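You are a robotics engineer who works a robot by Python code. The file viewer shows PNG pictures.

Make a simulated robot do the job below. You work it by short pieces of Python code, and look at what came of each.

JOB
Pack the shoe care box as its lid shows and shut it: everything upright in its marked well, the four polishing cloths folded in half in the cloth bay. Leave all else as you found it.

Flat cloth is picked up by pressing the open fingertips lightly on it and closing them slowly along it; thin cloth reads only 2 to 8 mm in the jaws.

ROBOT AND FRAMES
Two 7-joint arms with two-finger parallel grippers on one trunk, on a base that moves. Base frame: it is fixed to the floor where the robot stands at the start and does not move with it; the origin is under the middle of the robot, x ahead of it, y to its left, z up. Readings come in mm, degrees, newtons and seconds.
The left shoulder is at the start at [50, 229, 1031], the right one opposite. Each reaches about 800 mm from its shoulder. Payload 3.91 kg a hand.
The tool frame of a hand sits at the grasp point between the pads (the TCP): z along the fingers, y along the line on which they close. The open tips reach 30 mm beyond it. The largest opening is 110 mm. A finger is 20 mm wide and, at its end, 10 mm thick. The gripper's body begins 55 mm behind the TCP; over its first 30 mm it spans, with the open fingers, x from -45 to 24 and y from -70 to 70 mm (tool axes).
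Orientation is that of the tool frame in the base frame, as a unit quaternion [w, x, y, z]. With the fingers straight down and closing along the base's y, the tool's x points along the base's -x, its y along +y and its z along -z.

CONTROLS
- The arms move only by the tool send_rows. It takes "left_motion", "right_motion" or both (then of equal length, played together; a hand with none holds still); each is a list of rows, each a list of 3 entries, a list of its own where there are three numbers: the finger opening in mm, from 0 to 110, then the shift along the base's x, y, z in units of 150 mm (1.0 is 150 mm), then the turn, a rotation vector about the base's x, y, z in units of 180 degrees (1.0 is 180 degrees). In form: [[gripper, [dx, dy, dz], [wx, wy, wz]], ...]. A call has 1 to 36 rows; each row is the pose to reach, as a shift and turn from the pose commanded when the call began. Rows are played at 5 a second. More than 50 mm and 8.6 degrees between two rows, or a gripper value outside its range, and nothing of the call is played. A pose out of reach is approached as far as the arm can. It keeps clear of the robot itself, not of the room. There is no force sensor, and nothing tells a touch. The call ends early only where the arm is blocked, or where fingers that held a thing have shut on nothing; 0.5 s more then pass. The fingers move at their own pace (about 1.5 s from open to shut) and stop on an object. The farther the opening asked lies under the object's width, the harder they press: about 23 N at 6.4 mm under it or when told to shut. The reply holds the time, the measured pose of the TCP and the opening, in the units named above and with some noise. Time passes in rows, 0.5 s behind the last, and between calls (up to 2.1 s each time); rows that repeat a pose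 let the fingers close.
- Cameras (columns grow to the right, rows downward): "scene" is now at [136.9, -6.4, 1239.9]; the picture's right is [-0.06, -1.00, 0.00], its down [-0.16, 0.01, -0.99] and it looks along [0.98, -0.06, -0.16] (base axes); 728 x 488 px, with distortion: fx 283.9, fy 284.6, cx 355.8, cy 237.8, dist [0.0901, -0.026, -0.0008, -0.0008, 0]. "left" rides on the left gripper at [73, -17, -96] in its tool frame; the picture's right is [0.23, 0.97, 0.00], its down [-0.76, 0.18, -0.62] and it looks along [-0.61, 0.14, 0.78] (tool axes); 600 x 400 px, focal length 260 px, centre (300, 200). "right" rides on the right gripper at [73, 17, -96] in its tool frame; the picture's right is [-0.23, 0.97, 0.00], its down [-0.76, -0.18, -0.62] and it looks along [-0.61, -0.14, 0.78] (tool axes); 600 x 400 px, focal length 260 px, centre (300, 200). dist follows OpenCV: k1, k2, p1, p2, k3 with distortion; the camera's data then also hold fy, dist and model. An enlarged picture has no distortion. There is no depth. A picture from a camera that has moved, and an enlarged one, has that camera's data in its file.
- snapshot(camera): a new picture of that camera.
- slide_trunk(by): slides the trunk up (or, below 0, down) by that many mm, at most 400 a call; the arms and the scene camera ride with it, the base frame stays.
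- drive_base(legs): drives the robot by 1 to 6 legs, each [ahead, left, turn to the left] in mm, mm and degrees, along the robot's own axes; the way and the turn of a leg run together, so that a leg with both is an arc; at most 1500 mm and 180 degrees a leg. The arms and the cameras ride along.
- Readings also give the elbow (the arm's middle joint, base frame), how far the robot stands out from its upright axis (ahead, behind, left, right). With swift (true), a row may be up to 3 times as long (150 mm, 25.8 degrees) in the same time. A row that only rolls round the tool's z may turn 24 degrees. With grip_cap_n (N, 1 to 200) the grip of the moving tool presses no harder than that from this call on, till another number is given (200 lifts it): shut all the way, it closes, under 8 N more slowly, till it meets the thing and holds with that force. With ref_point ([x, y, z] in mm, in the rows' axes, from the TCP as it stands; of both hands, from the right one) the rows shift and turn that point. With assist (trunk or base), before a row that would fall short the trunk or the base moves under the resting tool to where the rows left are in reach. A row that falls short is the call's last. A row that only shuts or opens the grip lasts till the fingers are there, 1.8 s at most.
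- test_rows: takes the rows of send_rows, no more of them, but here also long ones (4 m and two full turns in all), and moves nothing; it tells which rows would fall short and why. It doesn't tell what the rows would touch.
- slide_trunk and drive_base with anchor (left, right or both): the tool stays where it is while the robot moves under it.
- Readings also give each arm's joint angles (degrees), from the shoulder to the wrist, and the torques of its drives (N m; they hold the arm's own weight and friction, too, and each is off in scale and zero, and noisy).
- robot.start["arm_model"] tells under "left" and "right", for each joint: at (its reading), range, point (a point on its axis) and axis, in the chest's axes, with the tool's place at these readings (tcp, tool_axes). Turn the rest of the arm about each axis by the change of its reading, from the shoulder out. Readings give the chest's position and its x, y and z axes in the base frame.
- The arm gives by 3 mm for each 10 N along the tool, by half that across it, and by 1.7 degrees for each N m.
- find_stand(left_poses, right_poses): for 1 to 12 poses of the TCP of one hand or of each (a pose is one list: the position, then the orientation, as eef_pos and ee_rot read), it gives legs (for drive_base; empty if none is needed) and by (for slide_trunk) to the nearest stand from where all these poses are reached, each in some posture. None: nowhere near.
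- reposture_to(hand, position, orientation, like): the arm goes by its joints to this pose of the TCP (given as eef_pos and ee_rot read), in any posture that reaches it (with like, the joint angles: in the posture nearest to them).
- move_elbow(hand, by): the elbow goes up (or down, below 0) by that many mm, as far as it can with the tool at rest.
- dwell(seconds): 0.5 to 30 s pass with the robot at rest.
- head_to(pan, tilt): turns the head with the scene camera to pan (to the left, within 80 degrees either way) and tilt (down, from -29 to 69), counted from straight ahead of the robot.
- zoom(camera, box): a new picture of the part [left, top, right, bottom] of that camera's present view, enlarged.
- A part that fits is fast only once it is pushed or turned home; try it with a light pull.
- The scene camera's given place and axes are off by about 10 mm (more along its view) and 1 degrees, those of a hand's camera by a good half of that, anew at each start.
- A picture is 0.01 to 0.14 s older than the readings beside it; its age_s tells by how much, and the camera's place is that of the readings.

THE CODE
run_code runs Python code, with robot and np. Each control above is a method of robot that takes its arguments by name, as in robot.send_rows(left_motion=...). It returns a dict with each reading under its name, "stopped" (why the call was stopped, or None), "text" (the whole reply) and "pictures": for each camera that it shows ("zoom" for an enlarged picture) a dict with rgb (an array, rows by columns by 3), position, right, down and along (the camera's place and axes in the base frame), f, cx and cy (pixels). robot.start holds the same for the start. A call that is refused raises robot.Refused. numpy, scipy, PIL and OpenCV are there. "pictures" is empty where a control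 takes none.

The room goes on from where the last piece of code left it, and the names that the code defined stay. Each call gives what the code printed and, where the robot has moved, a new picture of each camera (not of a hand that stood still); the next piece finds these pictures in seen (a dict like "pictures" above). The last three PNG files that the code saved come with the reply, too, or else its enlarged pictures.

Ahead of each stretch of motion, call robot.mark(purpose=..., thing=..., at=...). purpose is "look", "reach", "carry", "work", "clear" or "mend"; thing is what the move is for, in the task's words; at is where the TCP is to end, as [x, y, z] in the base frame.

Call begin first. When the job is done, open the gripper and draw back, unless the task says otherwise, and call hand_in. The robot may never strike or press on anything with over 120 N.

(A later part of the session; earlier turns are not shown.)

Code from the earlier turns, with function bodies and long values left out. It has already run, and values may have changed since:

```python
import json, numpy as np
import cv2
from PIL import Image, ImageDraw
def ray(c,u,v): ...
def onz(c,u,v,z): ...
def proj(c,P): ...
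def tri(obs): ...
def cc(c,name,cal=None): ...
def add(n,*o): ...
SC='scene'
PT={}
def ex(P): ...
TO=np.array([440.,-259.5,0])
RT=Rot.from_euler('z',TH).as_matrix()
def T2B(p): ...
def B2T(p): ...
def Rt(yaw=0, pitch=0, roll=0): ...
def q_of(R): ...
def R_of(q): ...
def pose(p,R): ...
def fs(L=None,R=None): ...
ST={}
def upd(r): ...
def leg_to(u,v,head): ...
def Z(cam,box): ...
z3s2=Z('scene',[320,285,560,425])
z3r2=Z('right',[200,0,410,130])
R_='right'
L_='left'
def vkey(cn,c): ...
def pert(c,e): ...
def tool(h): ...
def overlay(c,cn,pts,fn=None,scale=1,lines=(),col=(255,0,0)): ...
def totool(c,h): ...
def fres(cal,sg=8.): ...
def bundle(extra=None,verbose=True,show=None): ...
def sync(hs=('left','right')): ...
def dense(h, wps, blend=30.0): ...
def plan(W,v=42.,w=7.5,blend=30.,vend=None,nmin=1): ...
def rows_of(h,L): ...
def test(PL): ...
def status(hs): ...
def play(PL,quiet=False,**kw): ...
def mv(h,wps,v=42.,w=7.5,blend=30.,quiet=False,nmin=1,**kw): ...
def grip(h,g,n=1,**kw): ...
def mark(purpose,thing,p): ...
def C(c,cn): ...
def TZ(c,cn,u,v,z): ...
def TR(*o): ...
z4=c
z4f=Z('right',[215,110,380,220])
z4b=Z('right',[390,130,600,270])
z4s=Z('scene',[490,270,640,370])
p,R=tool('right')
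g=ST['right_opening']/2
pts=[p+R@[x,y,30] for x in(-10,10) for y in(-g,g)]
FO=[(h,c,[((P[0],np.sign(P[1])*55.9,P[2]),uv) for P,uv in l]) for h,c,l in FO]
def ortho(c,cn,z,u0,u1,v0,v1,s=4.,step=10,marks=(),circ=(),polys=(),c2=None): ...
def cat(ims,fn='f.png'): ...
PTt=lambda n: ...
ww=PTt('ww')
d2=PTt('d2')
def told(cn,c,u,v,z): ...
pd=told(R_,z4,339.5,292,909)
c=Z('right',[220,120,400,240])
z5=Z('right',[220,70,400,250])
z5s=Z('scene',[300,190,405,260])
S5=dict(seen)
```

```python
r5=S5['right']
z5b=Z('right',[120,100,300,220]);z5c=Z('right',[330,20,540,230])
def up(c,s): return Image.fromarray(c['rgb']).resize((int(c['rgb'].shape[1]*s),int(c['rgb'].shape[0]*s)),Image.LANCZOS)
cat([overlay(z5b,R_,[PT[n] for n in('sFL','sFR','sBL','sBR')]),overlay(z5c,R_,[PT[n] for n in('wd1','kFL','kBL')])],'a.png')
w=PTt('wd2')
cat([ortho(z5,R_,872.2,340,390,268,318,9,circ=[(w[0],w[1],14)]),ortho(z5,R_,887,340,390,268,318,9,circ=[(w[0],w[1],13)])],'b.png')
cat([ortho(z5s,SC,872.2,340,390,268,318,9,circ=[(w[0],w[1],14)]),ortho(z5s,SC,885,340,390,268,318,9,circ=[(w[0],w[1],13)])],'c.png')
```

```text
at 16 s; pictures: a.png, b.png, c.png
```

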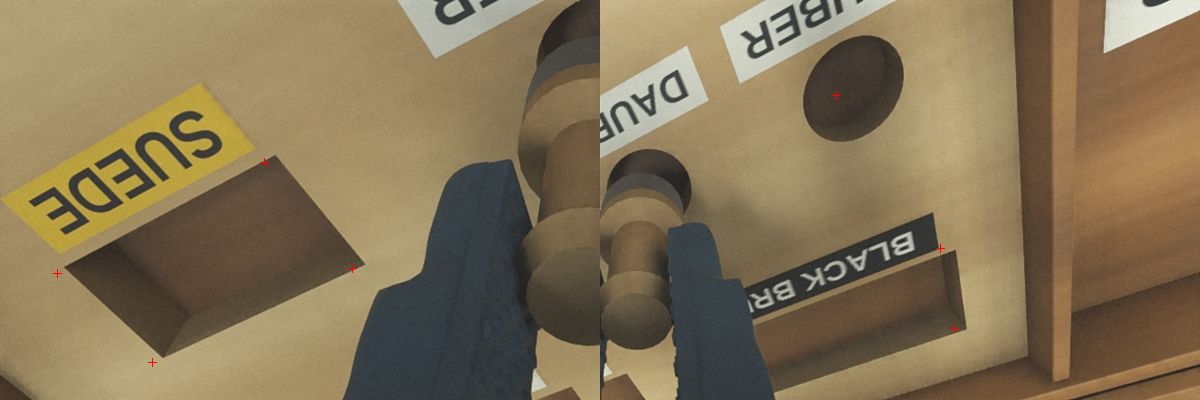

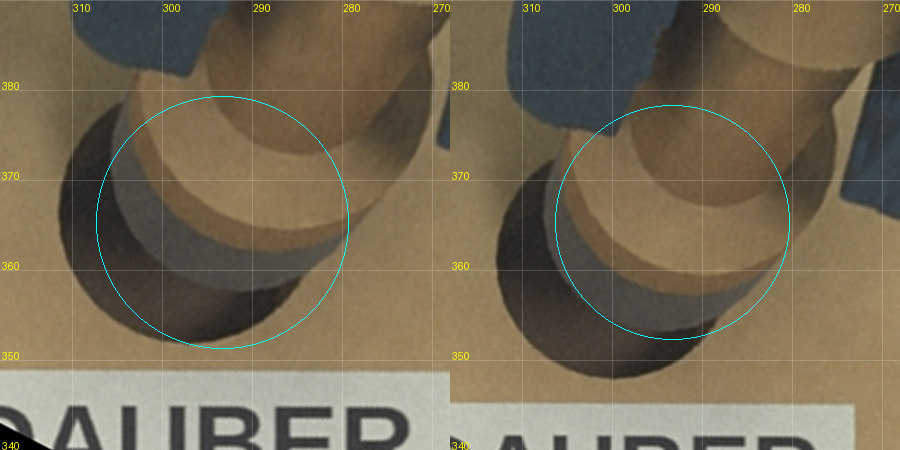

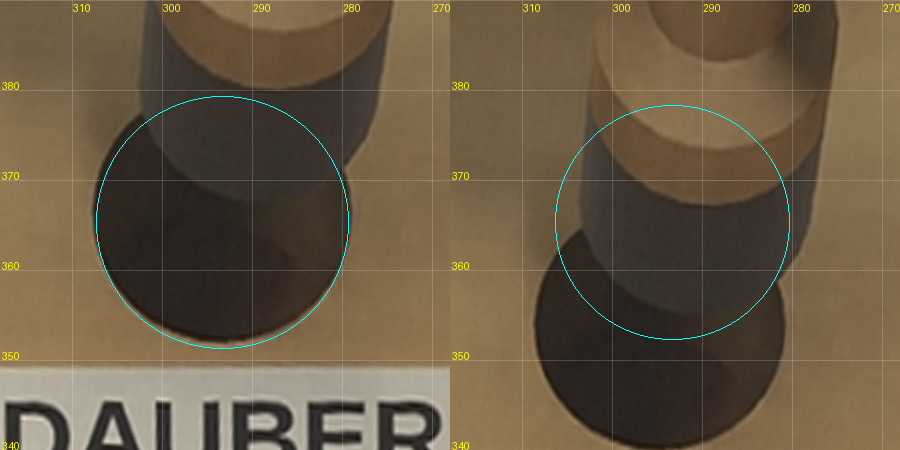

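```python
add('sFL',(R_,z5b,276,155));add('sFR',(R_,z5b,64,267));add('sBL',(R_,z5b,365,264));add('sBR',(R_,z5b,163,357))
add('kFL',(R_,z5c,356,249));add('kBL',(R_,z5c,367,329));add('wd1',(R_,z5c,253.5,89))
bundle(ex,show=['d1','jw','jbr','jbk','jr','ww','wr','wbr','wbk','wd1','wd2','sFL','sFR','sBL','sBR','kFL','kBL','bFRt','bFRb','bBLt'])
def depth_at(c,cn,u,v,P):
    o,d=ray(C(c,cn),u,v);t=((P-o)[:2]@d[:2])/(d[:2]@d[:2]);return B2T(o+t*d)
print('floor',depth_at(z5b,R_,190,315,PT['sBR']),depth_at(z5c,R_,348,303,PT['kBL']))
```

```text
{'scene': array([ -0.69, -12.59, -18.07,   0.7 ,   1.26,  -0.7 ]), 'left': array([-0.06, -0.59,  7.13, -0.3 , -0.34, -0.66]), 'right': array([ 2.53, -1.26, 14.96, -0.13, -0.3 , -1.07])} 51.86436441030578
finger [-2.2  -2.32  1.77  1.25  1.47 -2.99  2.3   7.38  3.12 -7.78  1.74  1.25 -2.89  1.23 -3.63  2.05 -0.42 -2.53  1.63  1.75 -0.35 -1.6 ]
left [315, 144, 1344] [ 0.38  0.45  4.62 -0.01 -0.04  0.16]
left [708, 177, 1443] [-0.39  0.59  1.32 -0.09 -0.04  0.02]
right [234, -150, 1308] [ 1.48 -0.17  0.01 -0.06  0.01 -0.03]
right [516, -186, 1062] [-0.4  -1.05 -1.78 -0.02  0.   -0.06]
right [558, -87, 1410] [-0.66 -1.34 -0.78  0.02  0.02  0.  ]
right [813, -15, 1050] [-0.55 -2.84 -1.54 -0.18  0.08  0.12]
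scene [123, 39, 1197] [ 1.46  0.54  0.23 -0.03 -0.05  0.03]
scene [138, -6, 1239] [-0.47 -0.15 -0.38  0.03 -0.02  0.02]
scene [480, 78, 1275] [-0.01  0.33  0.12  0.01  0.02 -0.02]
scene [480, 78, 1278] [-0.37 -0.14  0.03 -0.01  0.02 -0.02]
d1 [172.54 223.6  907.2 ] [1.1, 1.3, 1.2, 1.1, 0.2]
jw [108.93 314.36 894.2 ] [0.3, 1.9, 0.4, 0.2, 0.7, 0.2]
jbr [114.51 412.69 894.44] [1.1, 0.7, 0.4, 0.6]
jbk [133.66 520.5  894.42] [1.3, 1.1, 1.7, 0.6]
jr [325.96  59.3  894.05] [1.4, 0.7, 0.5, 3.9, 3.4, 0.5, 1.0]
ww [276.15 158.26 872.49] [0.5, 0.1, 0.6, 0.7, 0.3, 0.1, 0.2]
wr [275.72 226.41 872.58] [0.4, 0.1, 0.4, 0.3, 0.2, 0.1]
wbr [275.46 293.89 872.6 ] [0.4, 0.5, 0.3, 0.8, 0.1, 0.3, 0.3]
wbk [275.44 361.88 872.57] [1.0, 0.2, 0.6, 0.4, 0.8, 0.1, 0.2]
wd1 [365.31 362.25 872.57] [1.0, 0.6, 0.2, 0.4, 0.5, 0.1]
wd2 [365.43 294.27 872.53] [0.7, 0.7, 1.4, 0.4, 0.4, 0.1]
sFL [350.76 223.88 872.58] [1.3, 2.0, 0.4, 0.1]
sFR [350.75 161.59 872.64] [0.3, 0.2, 0.7, 0.3]
sBL [381.24 223.76 872.52] [0.2, 0.4, 0.5, 0.0]
sBR [381.23 161.51 872.42] [0.8, 0.3, 0.4, 0.5]
kFL [434.92 383.37 872.52] [1.0, 0.7, 0.6, 0.5]
kBL [475.62 383.43 872.57] [0.4, 2.1, 0.8, 0.1]
bFRt [212.65 111.61 893.08] [0.4, 1.2, 2.1, 0.7, 0.2, 0.5, 0.6]
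bFRb [212.42 111.73 849.88] [0.7, 0.7, 2.2, 0.9, 2.0, 1.2, 0.4]
bBLt [509.17 580.7  892.81] [1.3, 0.7, 1.2]
floor [381.36 161.57 855.03] [475.39 384.08 854.56]
at 16 s; pictures: none, as the robot has not moved
```

```python
r=mv('right',[([365.2,296.2,944],None,None),([365.2,296.2,921.5],None,None)],v=10,blend=3)
a=Z('right',[220,90,400,210]);b=Z('scene',[300,200,405,270]);cat([up(a,1),up(b,1)])
```

```text
right at [365.1  296.62 923.6 ] err [-0.1   0.42  2.1 ] ang 0.3 open 18.0 elbow [ 186.   64. 1182.] J [100.8, 13.2, -110.9, 73.5, -74.3, 75.5, -108.8]
at 18 s; pictures: scene, right, f.png
```

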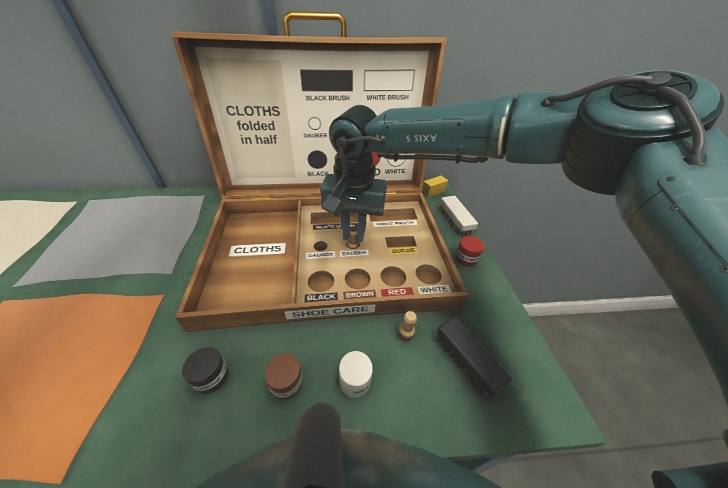

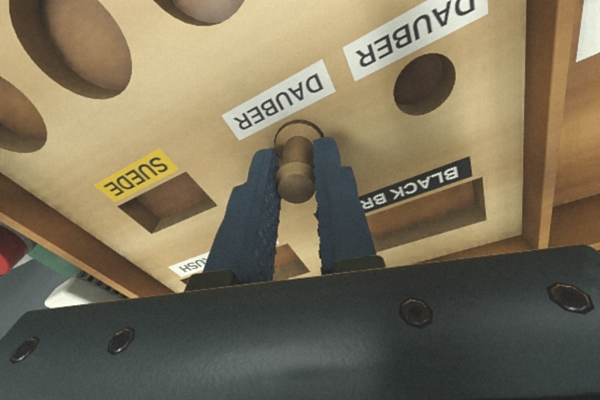

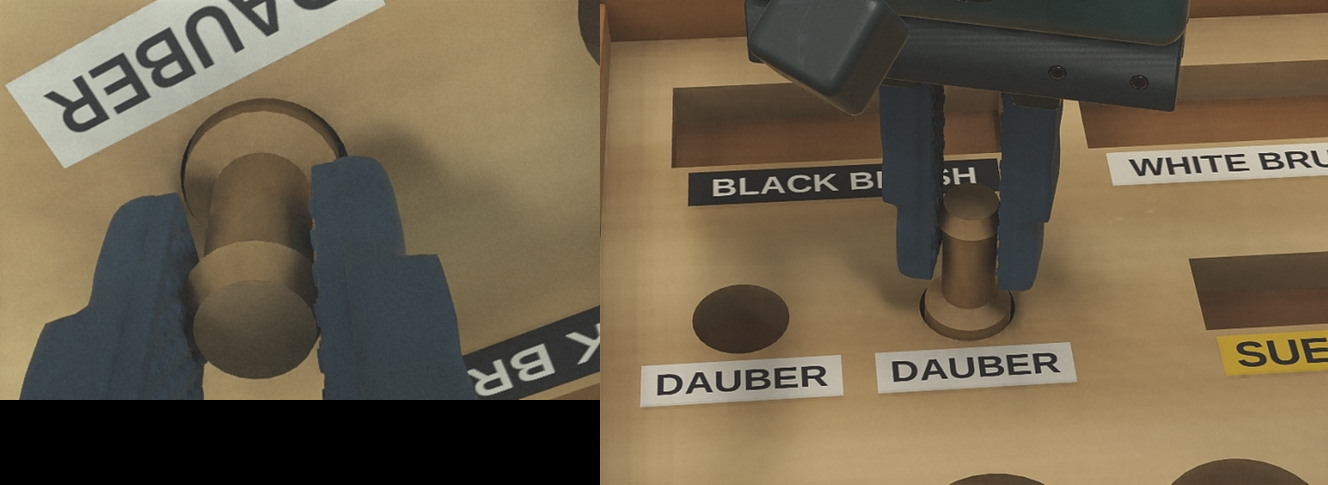

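```python
mark('clear','dauber',[365.2,296.2,975])
grip('right',40,quiet=True)
mark('reach','second dauber',[173,225,916])
r=mv('right',[([365.2,296.2,985],None,None),([173,225,985],None,None),([173,225,955],None,None)])
z6=Z('right',[210,70,390,190]);print(told(R_,z6,300,200,909))
cat([ortho(z6,R_,909,150,195,203,248,10,circ=[(173,225,8)])])
```

```text
right at [172.74 225.13 954.7 ] err [-0.26  0.13 -0.3 ] ang 0.1 open 39.9 elbow [ 121.  -59. 1228.] J [114.0, 37.9, -112.6, 127.0, -78.9, 73.2, -81.4]
[164.69 230.48 909.  ]
at 20 s; pictures: scene, right, f.png
```

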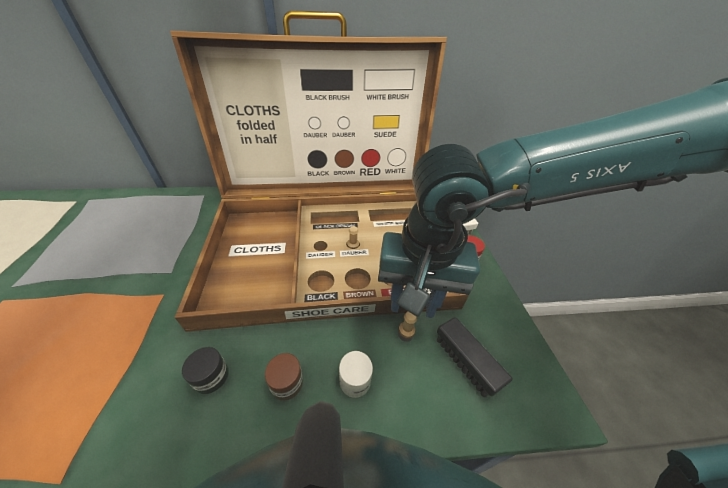

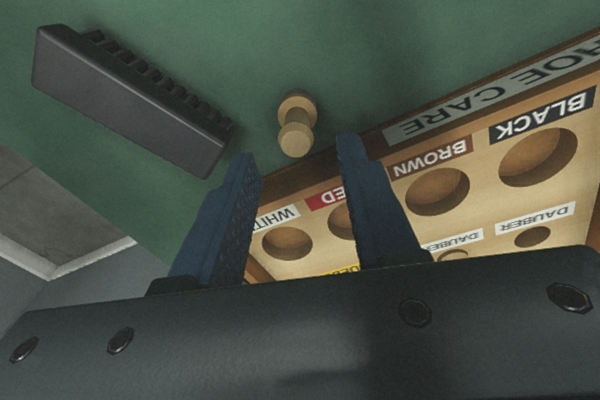

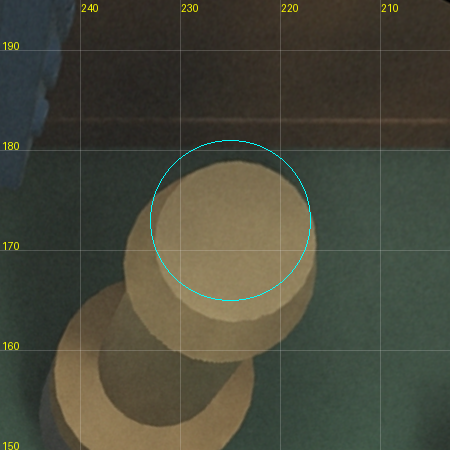

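```python
mv('right',[([171,224.6,916.3],None,None)],v=25,quiet=True)
grip('right',0)
mark('carry','second dauber',[365.3,364.3,923])
r=mv('right',[([171,224.6,990],None,None),([365.2,364.3,1000],None,None),([365.2,364.3,950],None,None)])
z7=Z('right',[220,70,400,250]);z7s=Z('scene',[280,200,385,270])
cat([ortho(z7,R_,874,340,390,339,389,9,circ=[(365.2,364.3,14.2)]),ortho(z7,R_,885,340,390,339,389,9,circ=[(365.2,364.3,13)])],'b.png')
```

```text
right at [171.07 224.81 916.3 ] err [0.07 0.21 0.  ] ang 0.2 open 18.0 elbow [ 131.  -55. 1208.] J [109.3, 37.0, -115.7, 127.1, -85.6, 70.0, -79.2]
right at [365.16 364.77 949.7 ] err [-0.04  0.47 -0.3 ] ang 0.2 open 18.0 elbow [ 190.  124. 1184.] J [100.8, 2.3, -107.1, 63.4, -72.6, 80.1, -107.2]
at 25 s; pictures: scene, right, b.png
```

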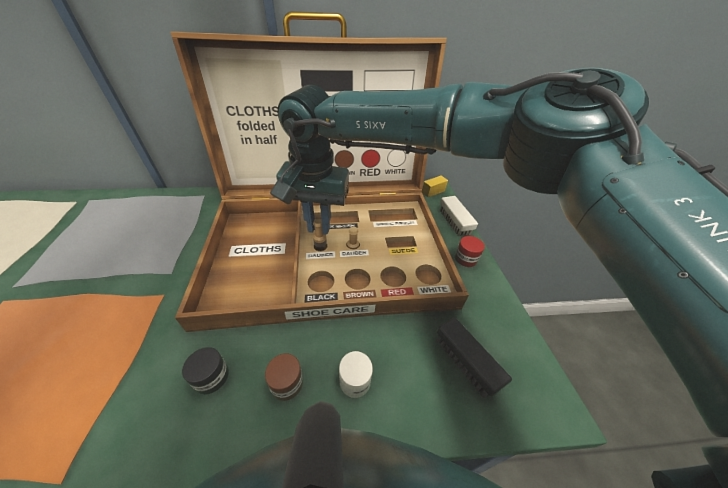

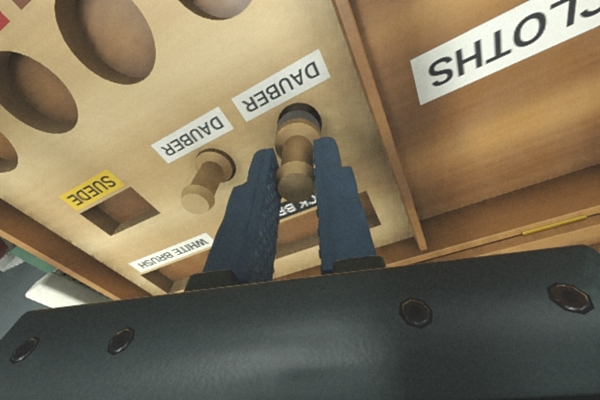

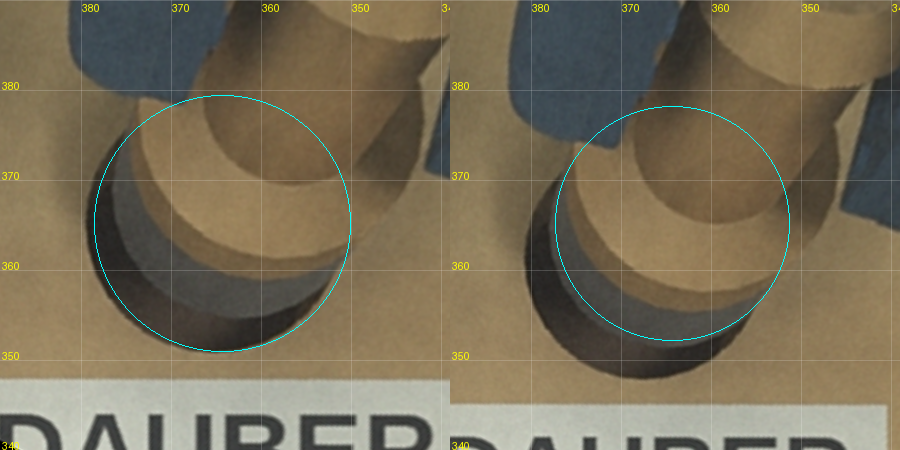

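```python
mv('right',[([365.4,364.6,923.3],None,None)],v=12)
mark('clear','second dauber',[365.4,364.6,975])
grip('right',38,quiet=True)
mark('reach','white jar',[108,315,905])
PL=plan({'right':[([365.4,364.6,990],None,None),([108,315,990],Rt(-60),66),([108,315,950],None,None)]});print(test(PL))
r=play(PL)
z8=Z('right',[190,50,410,200])
cat([ortho(z8,R_,896,73,143,280,350,8,circ=[(108,315,22.5)])])
```

```text
right at [365.23 364.48 924.  ] err [-0.17 -0.12  0.7 ] ang 0.3 open 18.0 elbow [ 192.  125. 1174.] J [99.1, 1.8, -109.6, 63.3, -72.7, 77.0, -107.2]
every row is in reach
right at [107.63 315.06 950.2 ] err [-0.37  0.06  0.2 ] ang 0.2 open 65.1 elbow [ 150.   51. 1277.] J [120.3, 15.7, -113.2, 129.2, -74.1, 61.6, -16.7]
at 30 s; pictures: scene, right, f.png
```

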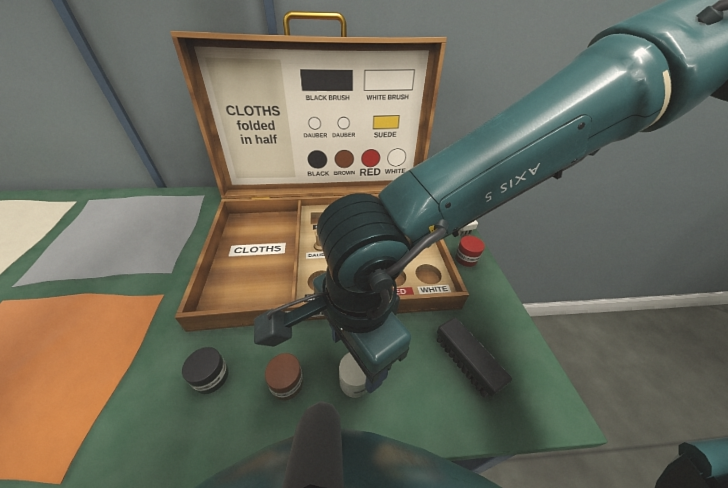

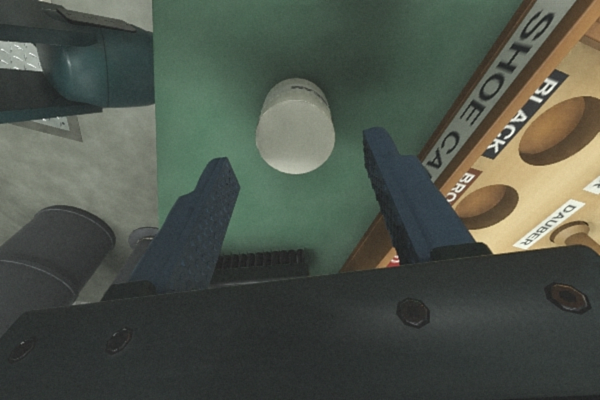

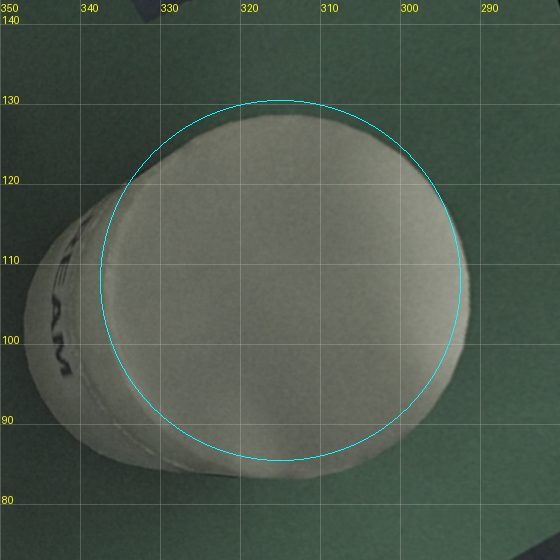

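```python
mv('right',[([106,314.3,906],None,None)],v=25,quiet=True)
grip('right',0)
mark('carry','white jar',[276.5,160,913])
r=mv('right',[([106,314.3,972],None,None),([276.3,160,975],None,None),([276.3,160,945],None,None)])
def look(h,cen,zs_,rs,half=40,s=6,box=[170,40,440,220]):
    c=Z(h,box)
    cat([ortho(c,h,z,cen[0]-half,cen[0]+half,cen[1]-half,cen[1]+half,s,circ=[(cen[0],cen[1],r)],c2=cc(c,h)) for z,r in zip(zs_,rs)]);return c
z9=look('right',(276.3,160),(874.5,890.5,935),(24.5,23,23))
```

```text
right at [106.47 314.77 906.  ] err [0.47 0.47 0.  ] ang 0.2 open 45.3 elbow [ 164.   66. 1257.] J [115.9, 12.5, -119.0, 129.0, -82.5, 57.0, -12.4]
right at [276.64 160.23 945.3 ] err [0.34 0.23 0.3 ] ang 0.3 open 45.3 elbow [ 110.  -71. 1229.] J [115.6, 40.5, -122.2, 107.2, -75.4, 71.0, -61.6]
at 35 s; pictures: scene, right, f.png
```

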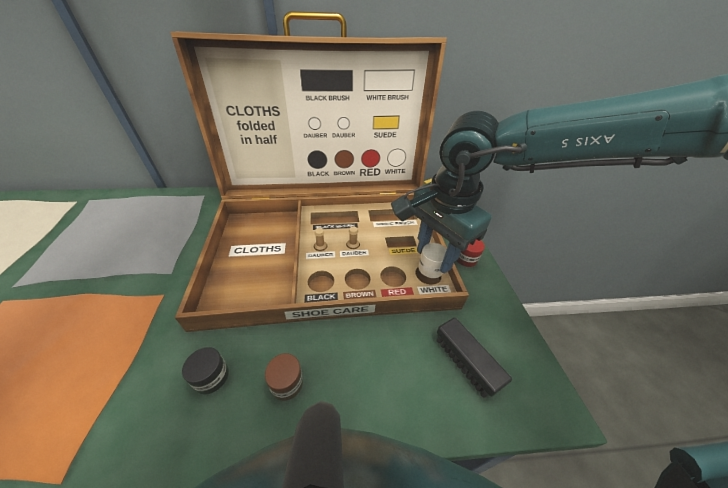

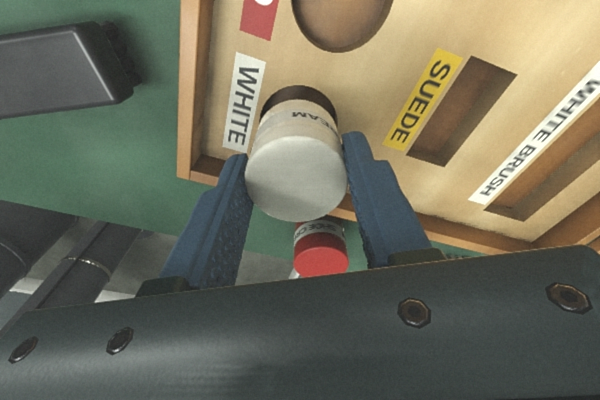

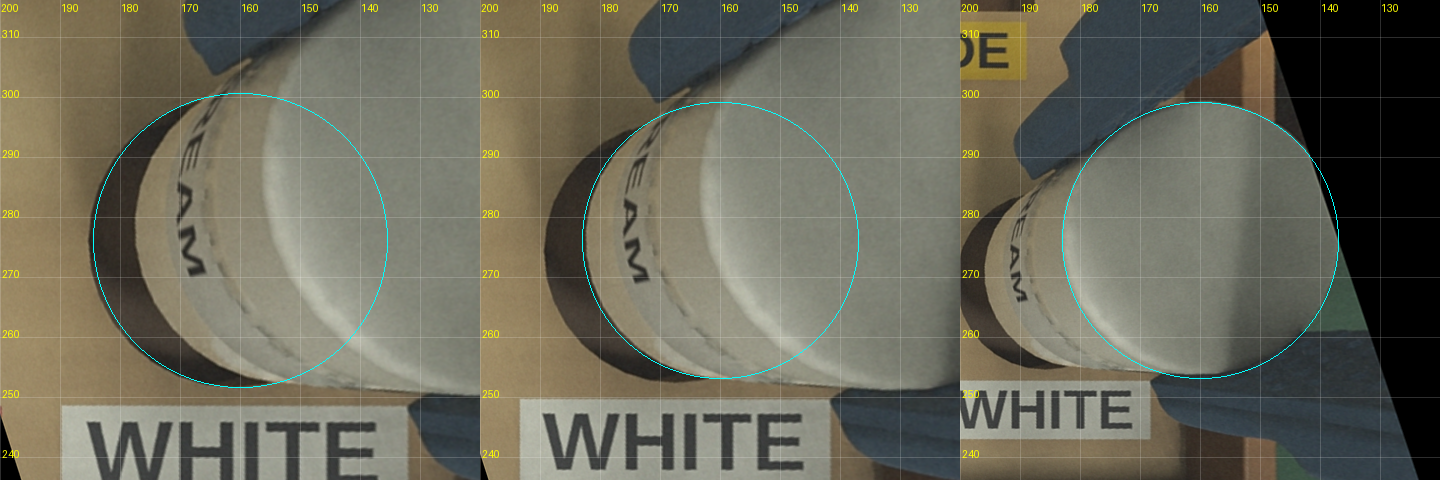

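```python
r=mv('right',[([276,160.8,936],None,None),([276,160.8,913],None,None)],v=12,blend=3)
zerr=B2T(tool('right')[0])[2]-913
if zerr<4:
    mark('clear','white jar',[276,160.8,960])
    grip('right',60,quiet=True)
    mark('reach','red jar',[326,61,906])
    r=mv('right',[([276,160.8,970],None,None),([326,61,970],None,64),([326,61,948],None,None)])
    z10=look('right',(326,61),(896,),(23,),s=8)
```

```text
right at [276.5 160.4 914.3] err [ 0.5 -0.4  1.3] ang 0.4 open 45.3 elbow [ 118.  -69. 1215.] J [112.0, 40.0, -123.4, 107.1, -78.8, 67.7, -60.3]
right at [326.03  60.79 948.1 ] err [ 0.03 -0.21  0.1 ] ang 0.3 open 63.3 elbow [  86. -104. 1212.] J [114.8, 48.5, -124.0, 94.0, -74.3, 74.7, -81.9]
at 38 s; pictures: scene, right, f.png
```

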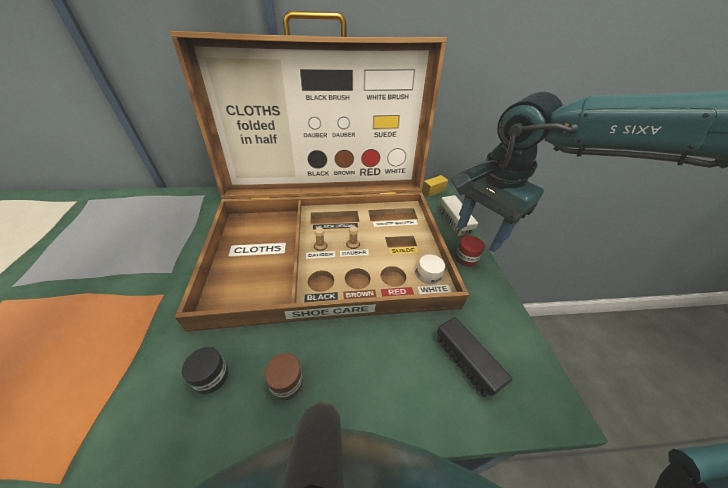

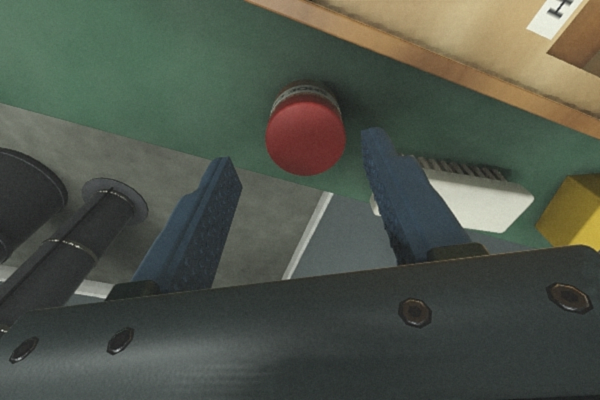

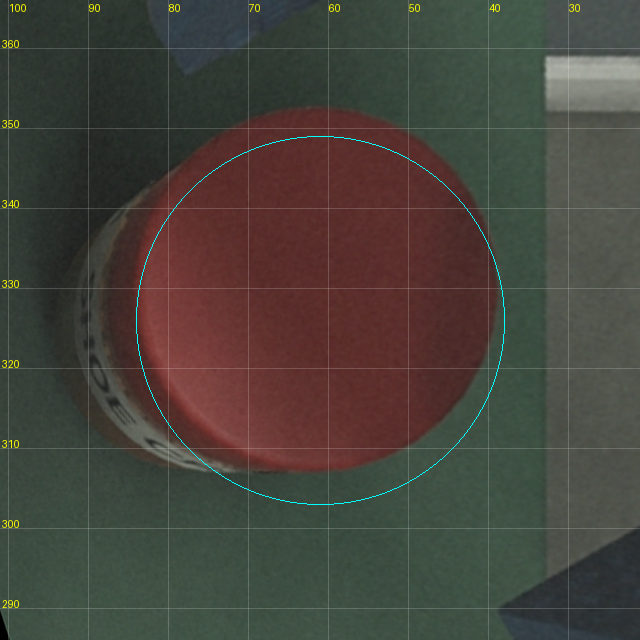

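```python
mv('right',[([330,61.7,930],None,None),([330,61.7,906],None,None)],v=25,quiet=True)
grip('right',0)
mark('carry','red jar',[275.6,228.7,913])
r=mv('right',[([330,61.7,990],None,None),([275.4,228.7,992],None,None),([275.4,228.7,945],None,None)],blend=20)
z11=look('right',(275.4,228.7),(874.5,890.5),(24.5,23),s=7)
```

```text
right at [330.14  61.64 905.7 ] err [ 0.14 -0.06 -0.3 ] ang 0.3 open 45.3 elbow [  97.  -99. 1194.] J [109.5, 47.3, -124.7, 92.5, -77.1, 70.0, -81.5]
right at [275.28 229.47 944.7 ] err [-0.12  0.77 -0.3 ] ang 0.2 open 45.3 elbow [ 142.  -20. 1236.] J [114.2, 29.4, -119.7, 104.0, -72.5, 69.3, -54.5]
at 43 s; pictures: scene, right, f.png
```

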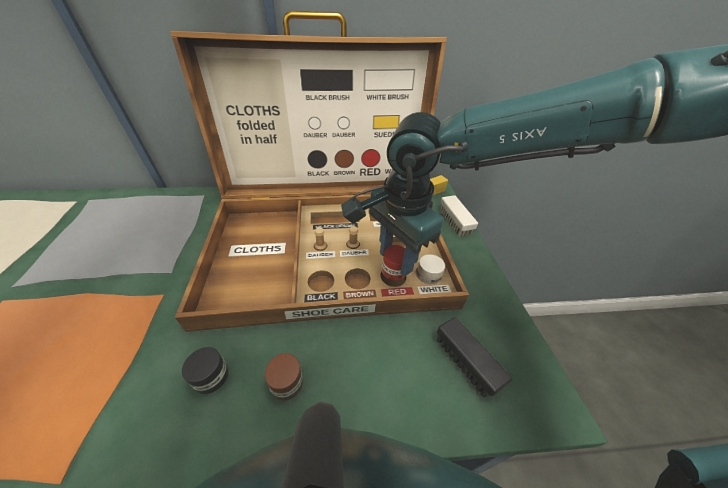

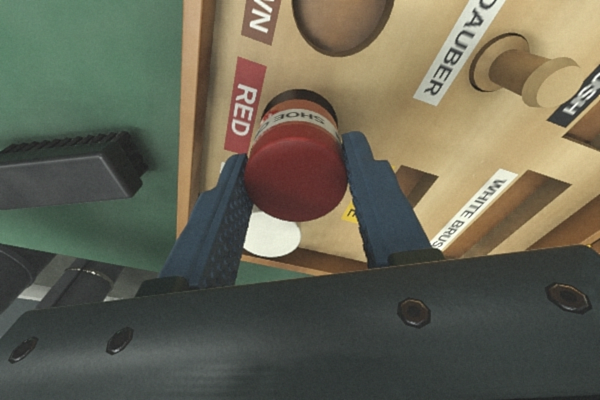

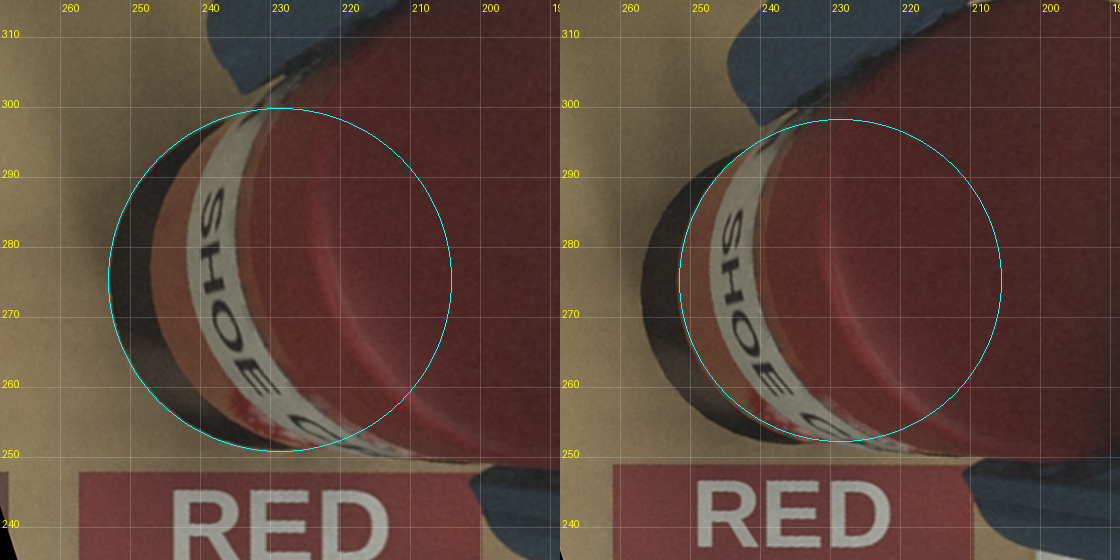

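```python
r=mv('right',[([275.3,228.6,913.5],None,None)],v=12)
zerr=B2T(tool('right')[0])[2]-913.5
if zerr<4:
    mark('clear','red jar',[275.3,228.6,965])
    grip('right',60,quiet=True)
    PL=plan({'right':[([275.3,228.6,975],None,None),([123,140,975],Rt(-154.4),58),([123,140,945],None,None)],
             'left':[([200,490,1240],Rt(15),95),([114.5,413,1010],Rt(60),66),([114.5,413,950],None,None)]})
    print(len(PL['left']),test(PL))
```

```text
right at [275.19 228.62 913.7 ] err [-0.11  0.02  0.2 ] ang 0.2 open 45.3 elbow [ 149.  -18. 1220.] J [110.8, 28.8, -121.3, 103.8, -75.9, 66.3, -53.3]
19 every row is in reach
at 45 s; pictures: scene, right
```

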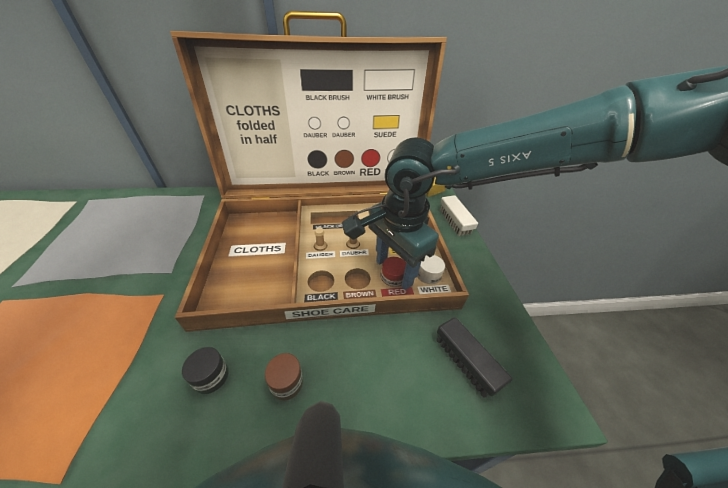

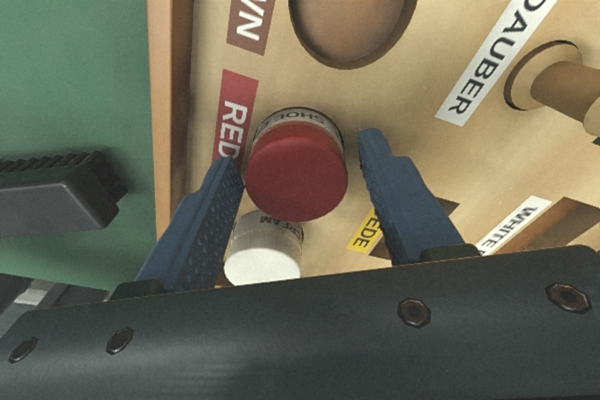

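```python
mark('reach','brown jar (left hand) and black brush (right hand)',[114.5,413,906])
r=play(PL);S12=dict(seen)
z12=Z('left',[170,40,440,220]);z12r=Z('right',[160,0,460,260])
cat([ortho(z12,L_,895,74,154,373,453,7,circ=[(114.5,412.7,23)]),ortho(z12r,R_,887,55,195,80,200,4.5)])
```

```text
right at [123.15 140.02 945.2 ] err [0.15 0.02 0.2 ] ang 0.2 open 57.3 elbow [  39. -138. 1216.] J [121.7, 58.3, -123.4, 141.4, -84.3, 74.0, 51.5]
left at [113.77 412.97 950.  ] err [-0.73 -0.03  0.  ] ang 0.1 open 65.7 elbow [  97.  623. 1354.] J [138.9, 11.8, -131.3, 133.1, 118.4, -42.5, 150.3]
at 49 s; pictures: scene, right, left, f.png
```

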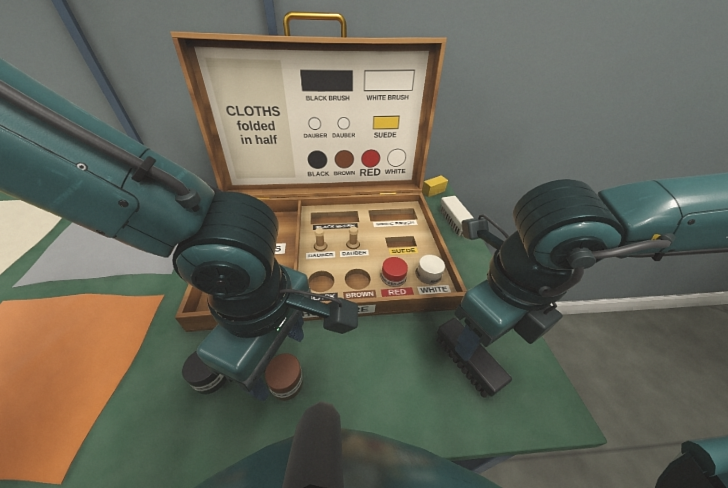

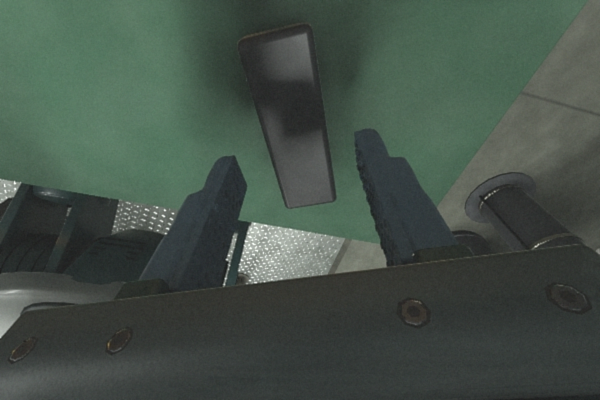

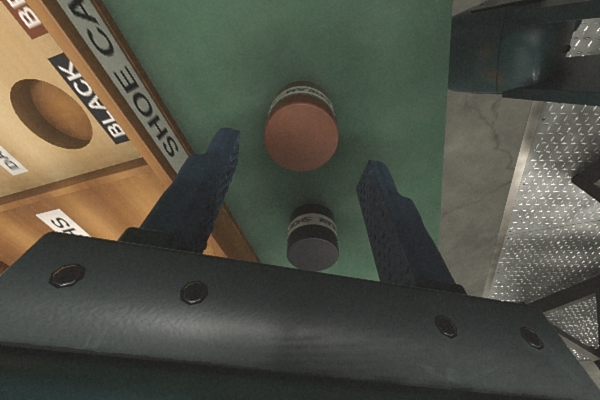

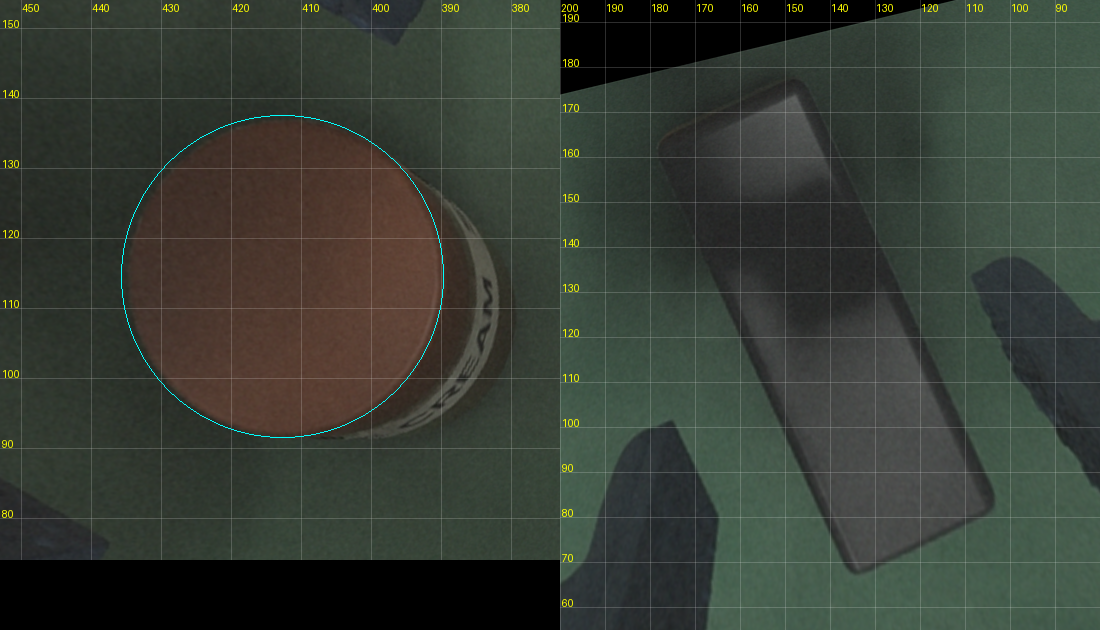

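```python
mv('left',[([114.7,412.7,905],None,None)],v=25,quiet=True)
grip('left',0)
mark('carry','brown jar',[275.5,294,912])
PL=plan({'left':[([114.7,412.7,975],None,None),([275.5,294,990],None,None),([275.5,294,944],None,None)]},blend=20);print(test(PL))
r=play(PL)
z13=look('left',(275.5,294),(873,889.5),(24.5,23),s=7);S13=dict(seen)
```

```text
left at [114.57 413.07 904.6 ] err [-0.13  0.37 -0.4 ] ang 0.1 open 45.0 elbow [ 117.  587. 1340.] J [134.9, 4.7, -137.5, 132.5, 110.1, -33.8, 156.8]
every row is in reach
left at [275.24 293.57 944.6 ] err [-0.26 -0.43  0.6 ] ang 0.3 open 45.0 elbow [ 160.  535. 1271.] J [119.3, -4.3, -126.4, 83.6, 128.8, -60.8, 128.0]
at 54 s; pictures: scene, left, f.png
```

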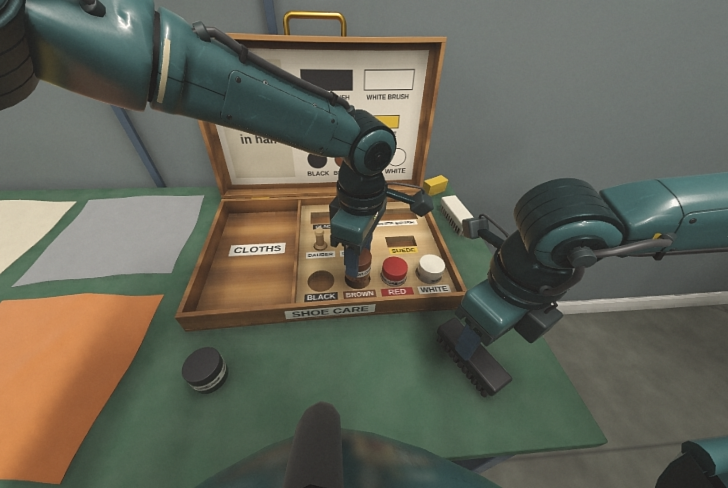

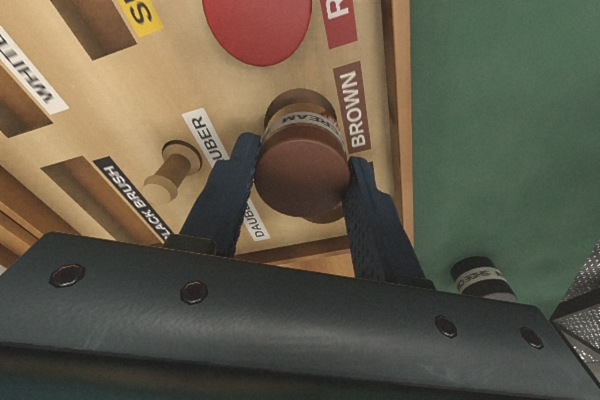

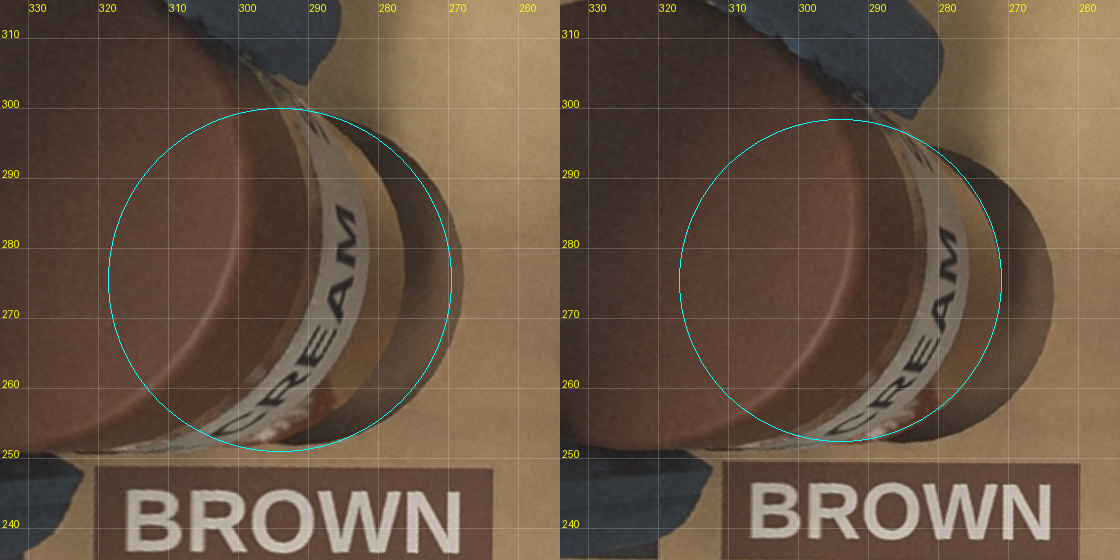

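```python
r=mv('left',[([276.2,292.5,936],None,None),([276.2,292.5,912],None,None)],v=12,blend=3)
zerr=B2T(tool('left')[0])[2]-912
if zerr<4:
    mark('clear','brown jar',[276.2,292.5,965])
    grip('left',60,quiet=True)
    mark('reach','black jar',[133.7,520.5,905])
    PL=plan({'left':[([276.2,292.5,978],None,None),([133.7,520.5,978],None,66),([133.7,520.5,948],None,None)]});print(test(PL))
    r=play(PL)
    z14=look('left',(133.7,520.5),(895,),(23,),s=8)
```

```text
left at [276.22 292.58 911.6 ] err [ 0.02  0.08 -0.4 ] ang 0.3 open 45.0 elbow [ 172.  535. 1245.] J [113.9, -4.4, -126.1, 82.9, 123.2, -59.5, 130.5]
every row is in reach
left at [132.81 520.58 947.3 ] err [-0.89  0.08 -0.7 ] ang 0.1 open 66.0 elbow [  72.  790. 1256.] J [127.1, 46.8, -128.1, 138.7, 100.2, -66.1, 141.7]
at 59 s; pictures: scene, left, f.png
```

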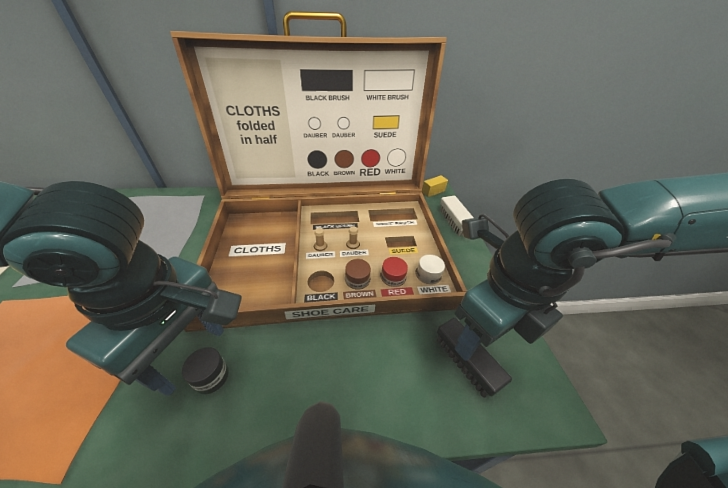

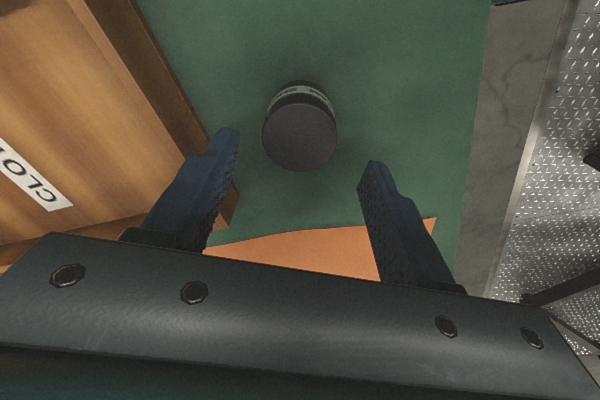

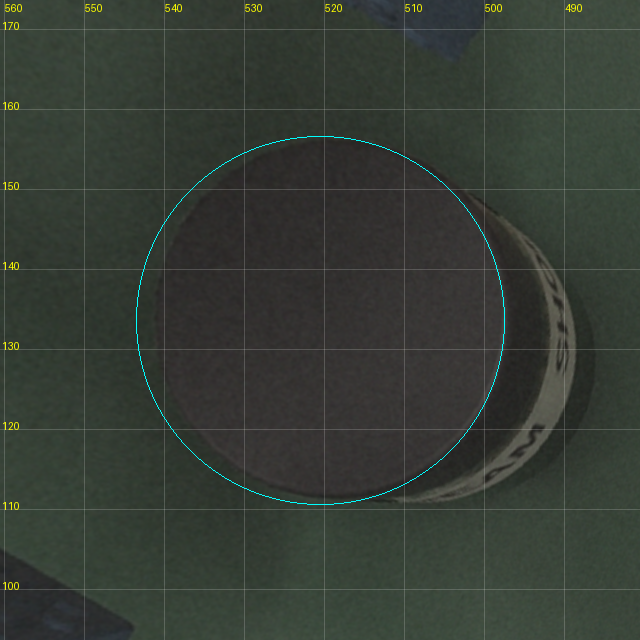

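```python
mv('left',[([134,518.9,905],None,None)],v=25,quiet=True)
grip('left',0)
mark('carry','black jar',[276.2,360.5,912])
PL=plan({'left':[([134,518.9,975],None,None),([276.2,360.7,982],None,None),([276.2,360.7,944],None,None)]},blend=20)
r=play(PL)
z15=look('left',(276.2,360.5),(873,889.5),(24.5,23),s=7);S15=dict(seen)
```

```text
left at [133.93 519.43 905.  ] err [-0.07  0.53  0.  ] ang 0.1 open 45.0 elbow [  93.  793. 1213.] J [114.6, 47.5, -125.3, 137.8, 89.1, -67.0, 145.7]
left at [276.   360.15 943.9 ] err [-0.2  -0.55 -0.1 ] ang 0.2 open 45.0 elbow [ 178.  630. 1223.] J [109.1, 13.7, -112.9, 93.8, 108.4, -71.5, 133.7]
at 64 s; pictures: scene, left, f.png
```

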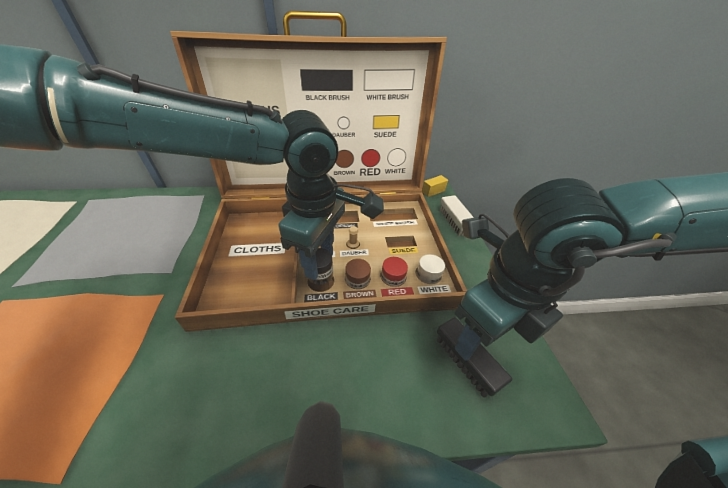

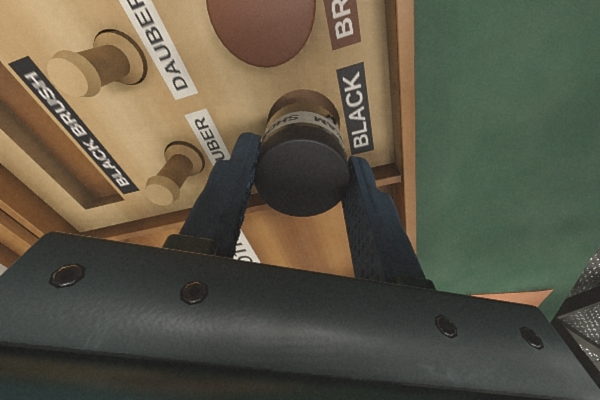

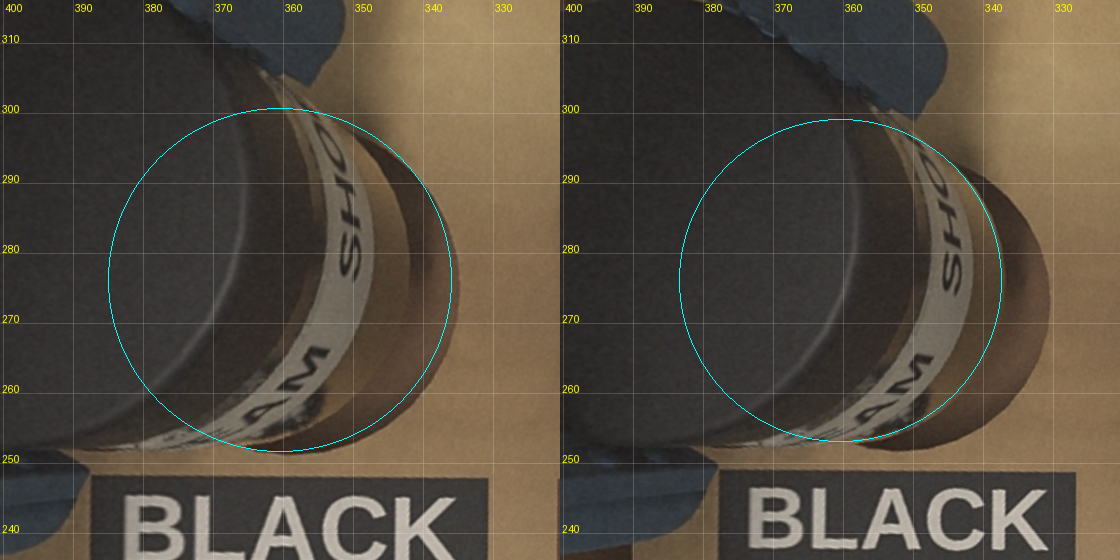

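```python
r=mv('left',[([275.7,359.4,936],None,None),([275.7,359.4,911.5],None,None)],v=12,blend=3)
zerr=B2T(tool('left')[0])[2]-911.5
if zerr<4:
    mark('clear','black jar',[230,720,1130])
    grip('left',60,quiet=True)
    PL=plan({'left':[([275.7,359.4,985],None,None),([230,720,1130],Rt(0),70)]});print(test(PL))
    r=play(PL)
zb=Z('scene',[425,305,530,405])
def rect(cu,cv,hd,L,W):
    a=np.array([np.cos(np.radians(hd)),np.sin(np.radians(hd))]);b=np.array([-a[1],a[0]]);c=np.array([cu,cv])
    return [c+a*L/2+b*W/2,c+a*L/2-b*W/2,c-a*L/2-b*W/2,c-a*L/2+b*W/2]
cat([ortho(z3s2,SC,884,55,195,80,200,4.5,polys=[rect(122.5,139.5,24.6,106,36)]),ortho(z3r2,R_,884,55,195,80,200,4.5,polys=[rect(122.5,139.5,24.6,106,36)]),ortho(z12r,R_,884,55,195,80,200,4.5,polys=[rect(122.5,139.5,24.6,106,36)])])
```

```text
left at [275.89 359.81 911.5 ] err [0.19 0.41 0.  ] ang 0.2 open 45.0 elbow [ 183.  626. 1206.] J [105.7, 12.9, -114.7, 93.6, 105.2, -68.7, 134.8]
every row is in reach
left at [ 229.94  720.52 1130.1 ] err [-0.06  0.52  0.1 ] ang 0.2 open 69.6 elbow [ -13.  859. 1209.] J [129.9, 69.5, -103.7, 101.3, 108.5, -110.5, 33.6]
at 69 s; pictures: scene, left, f.png
```

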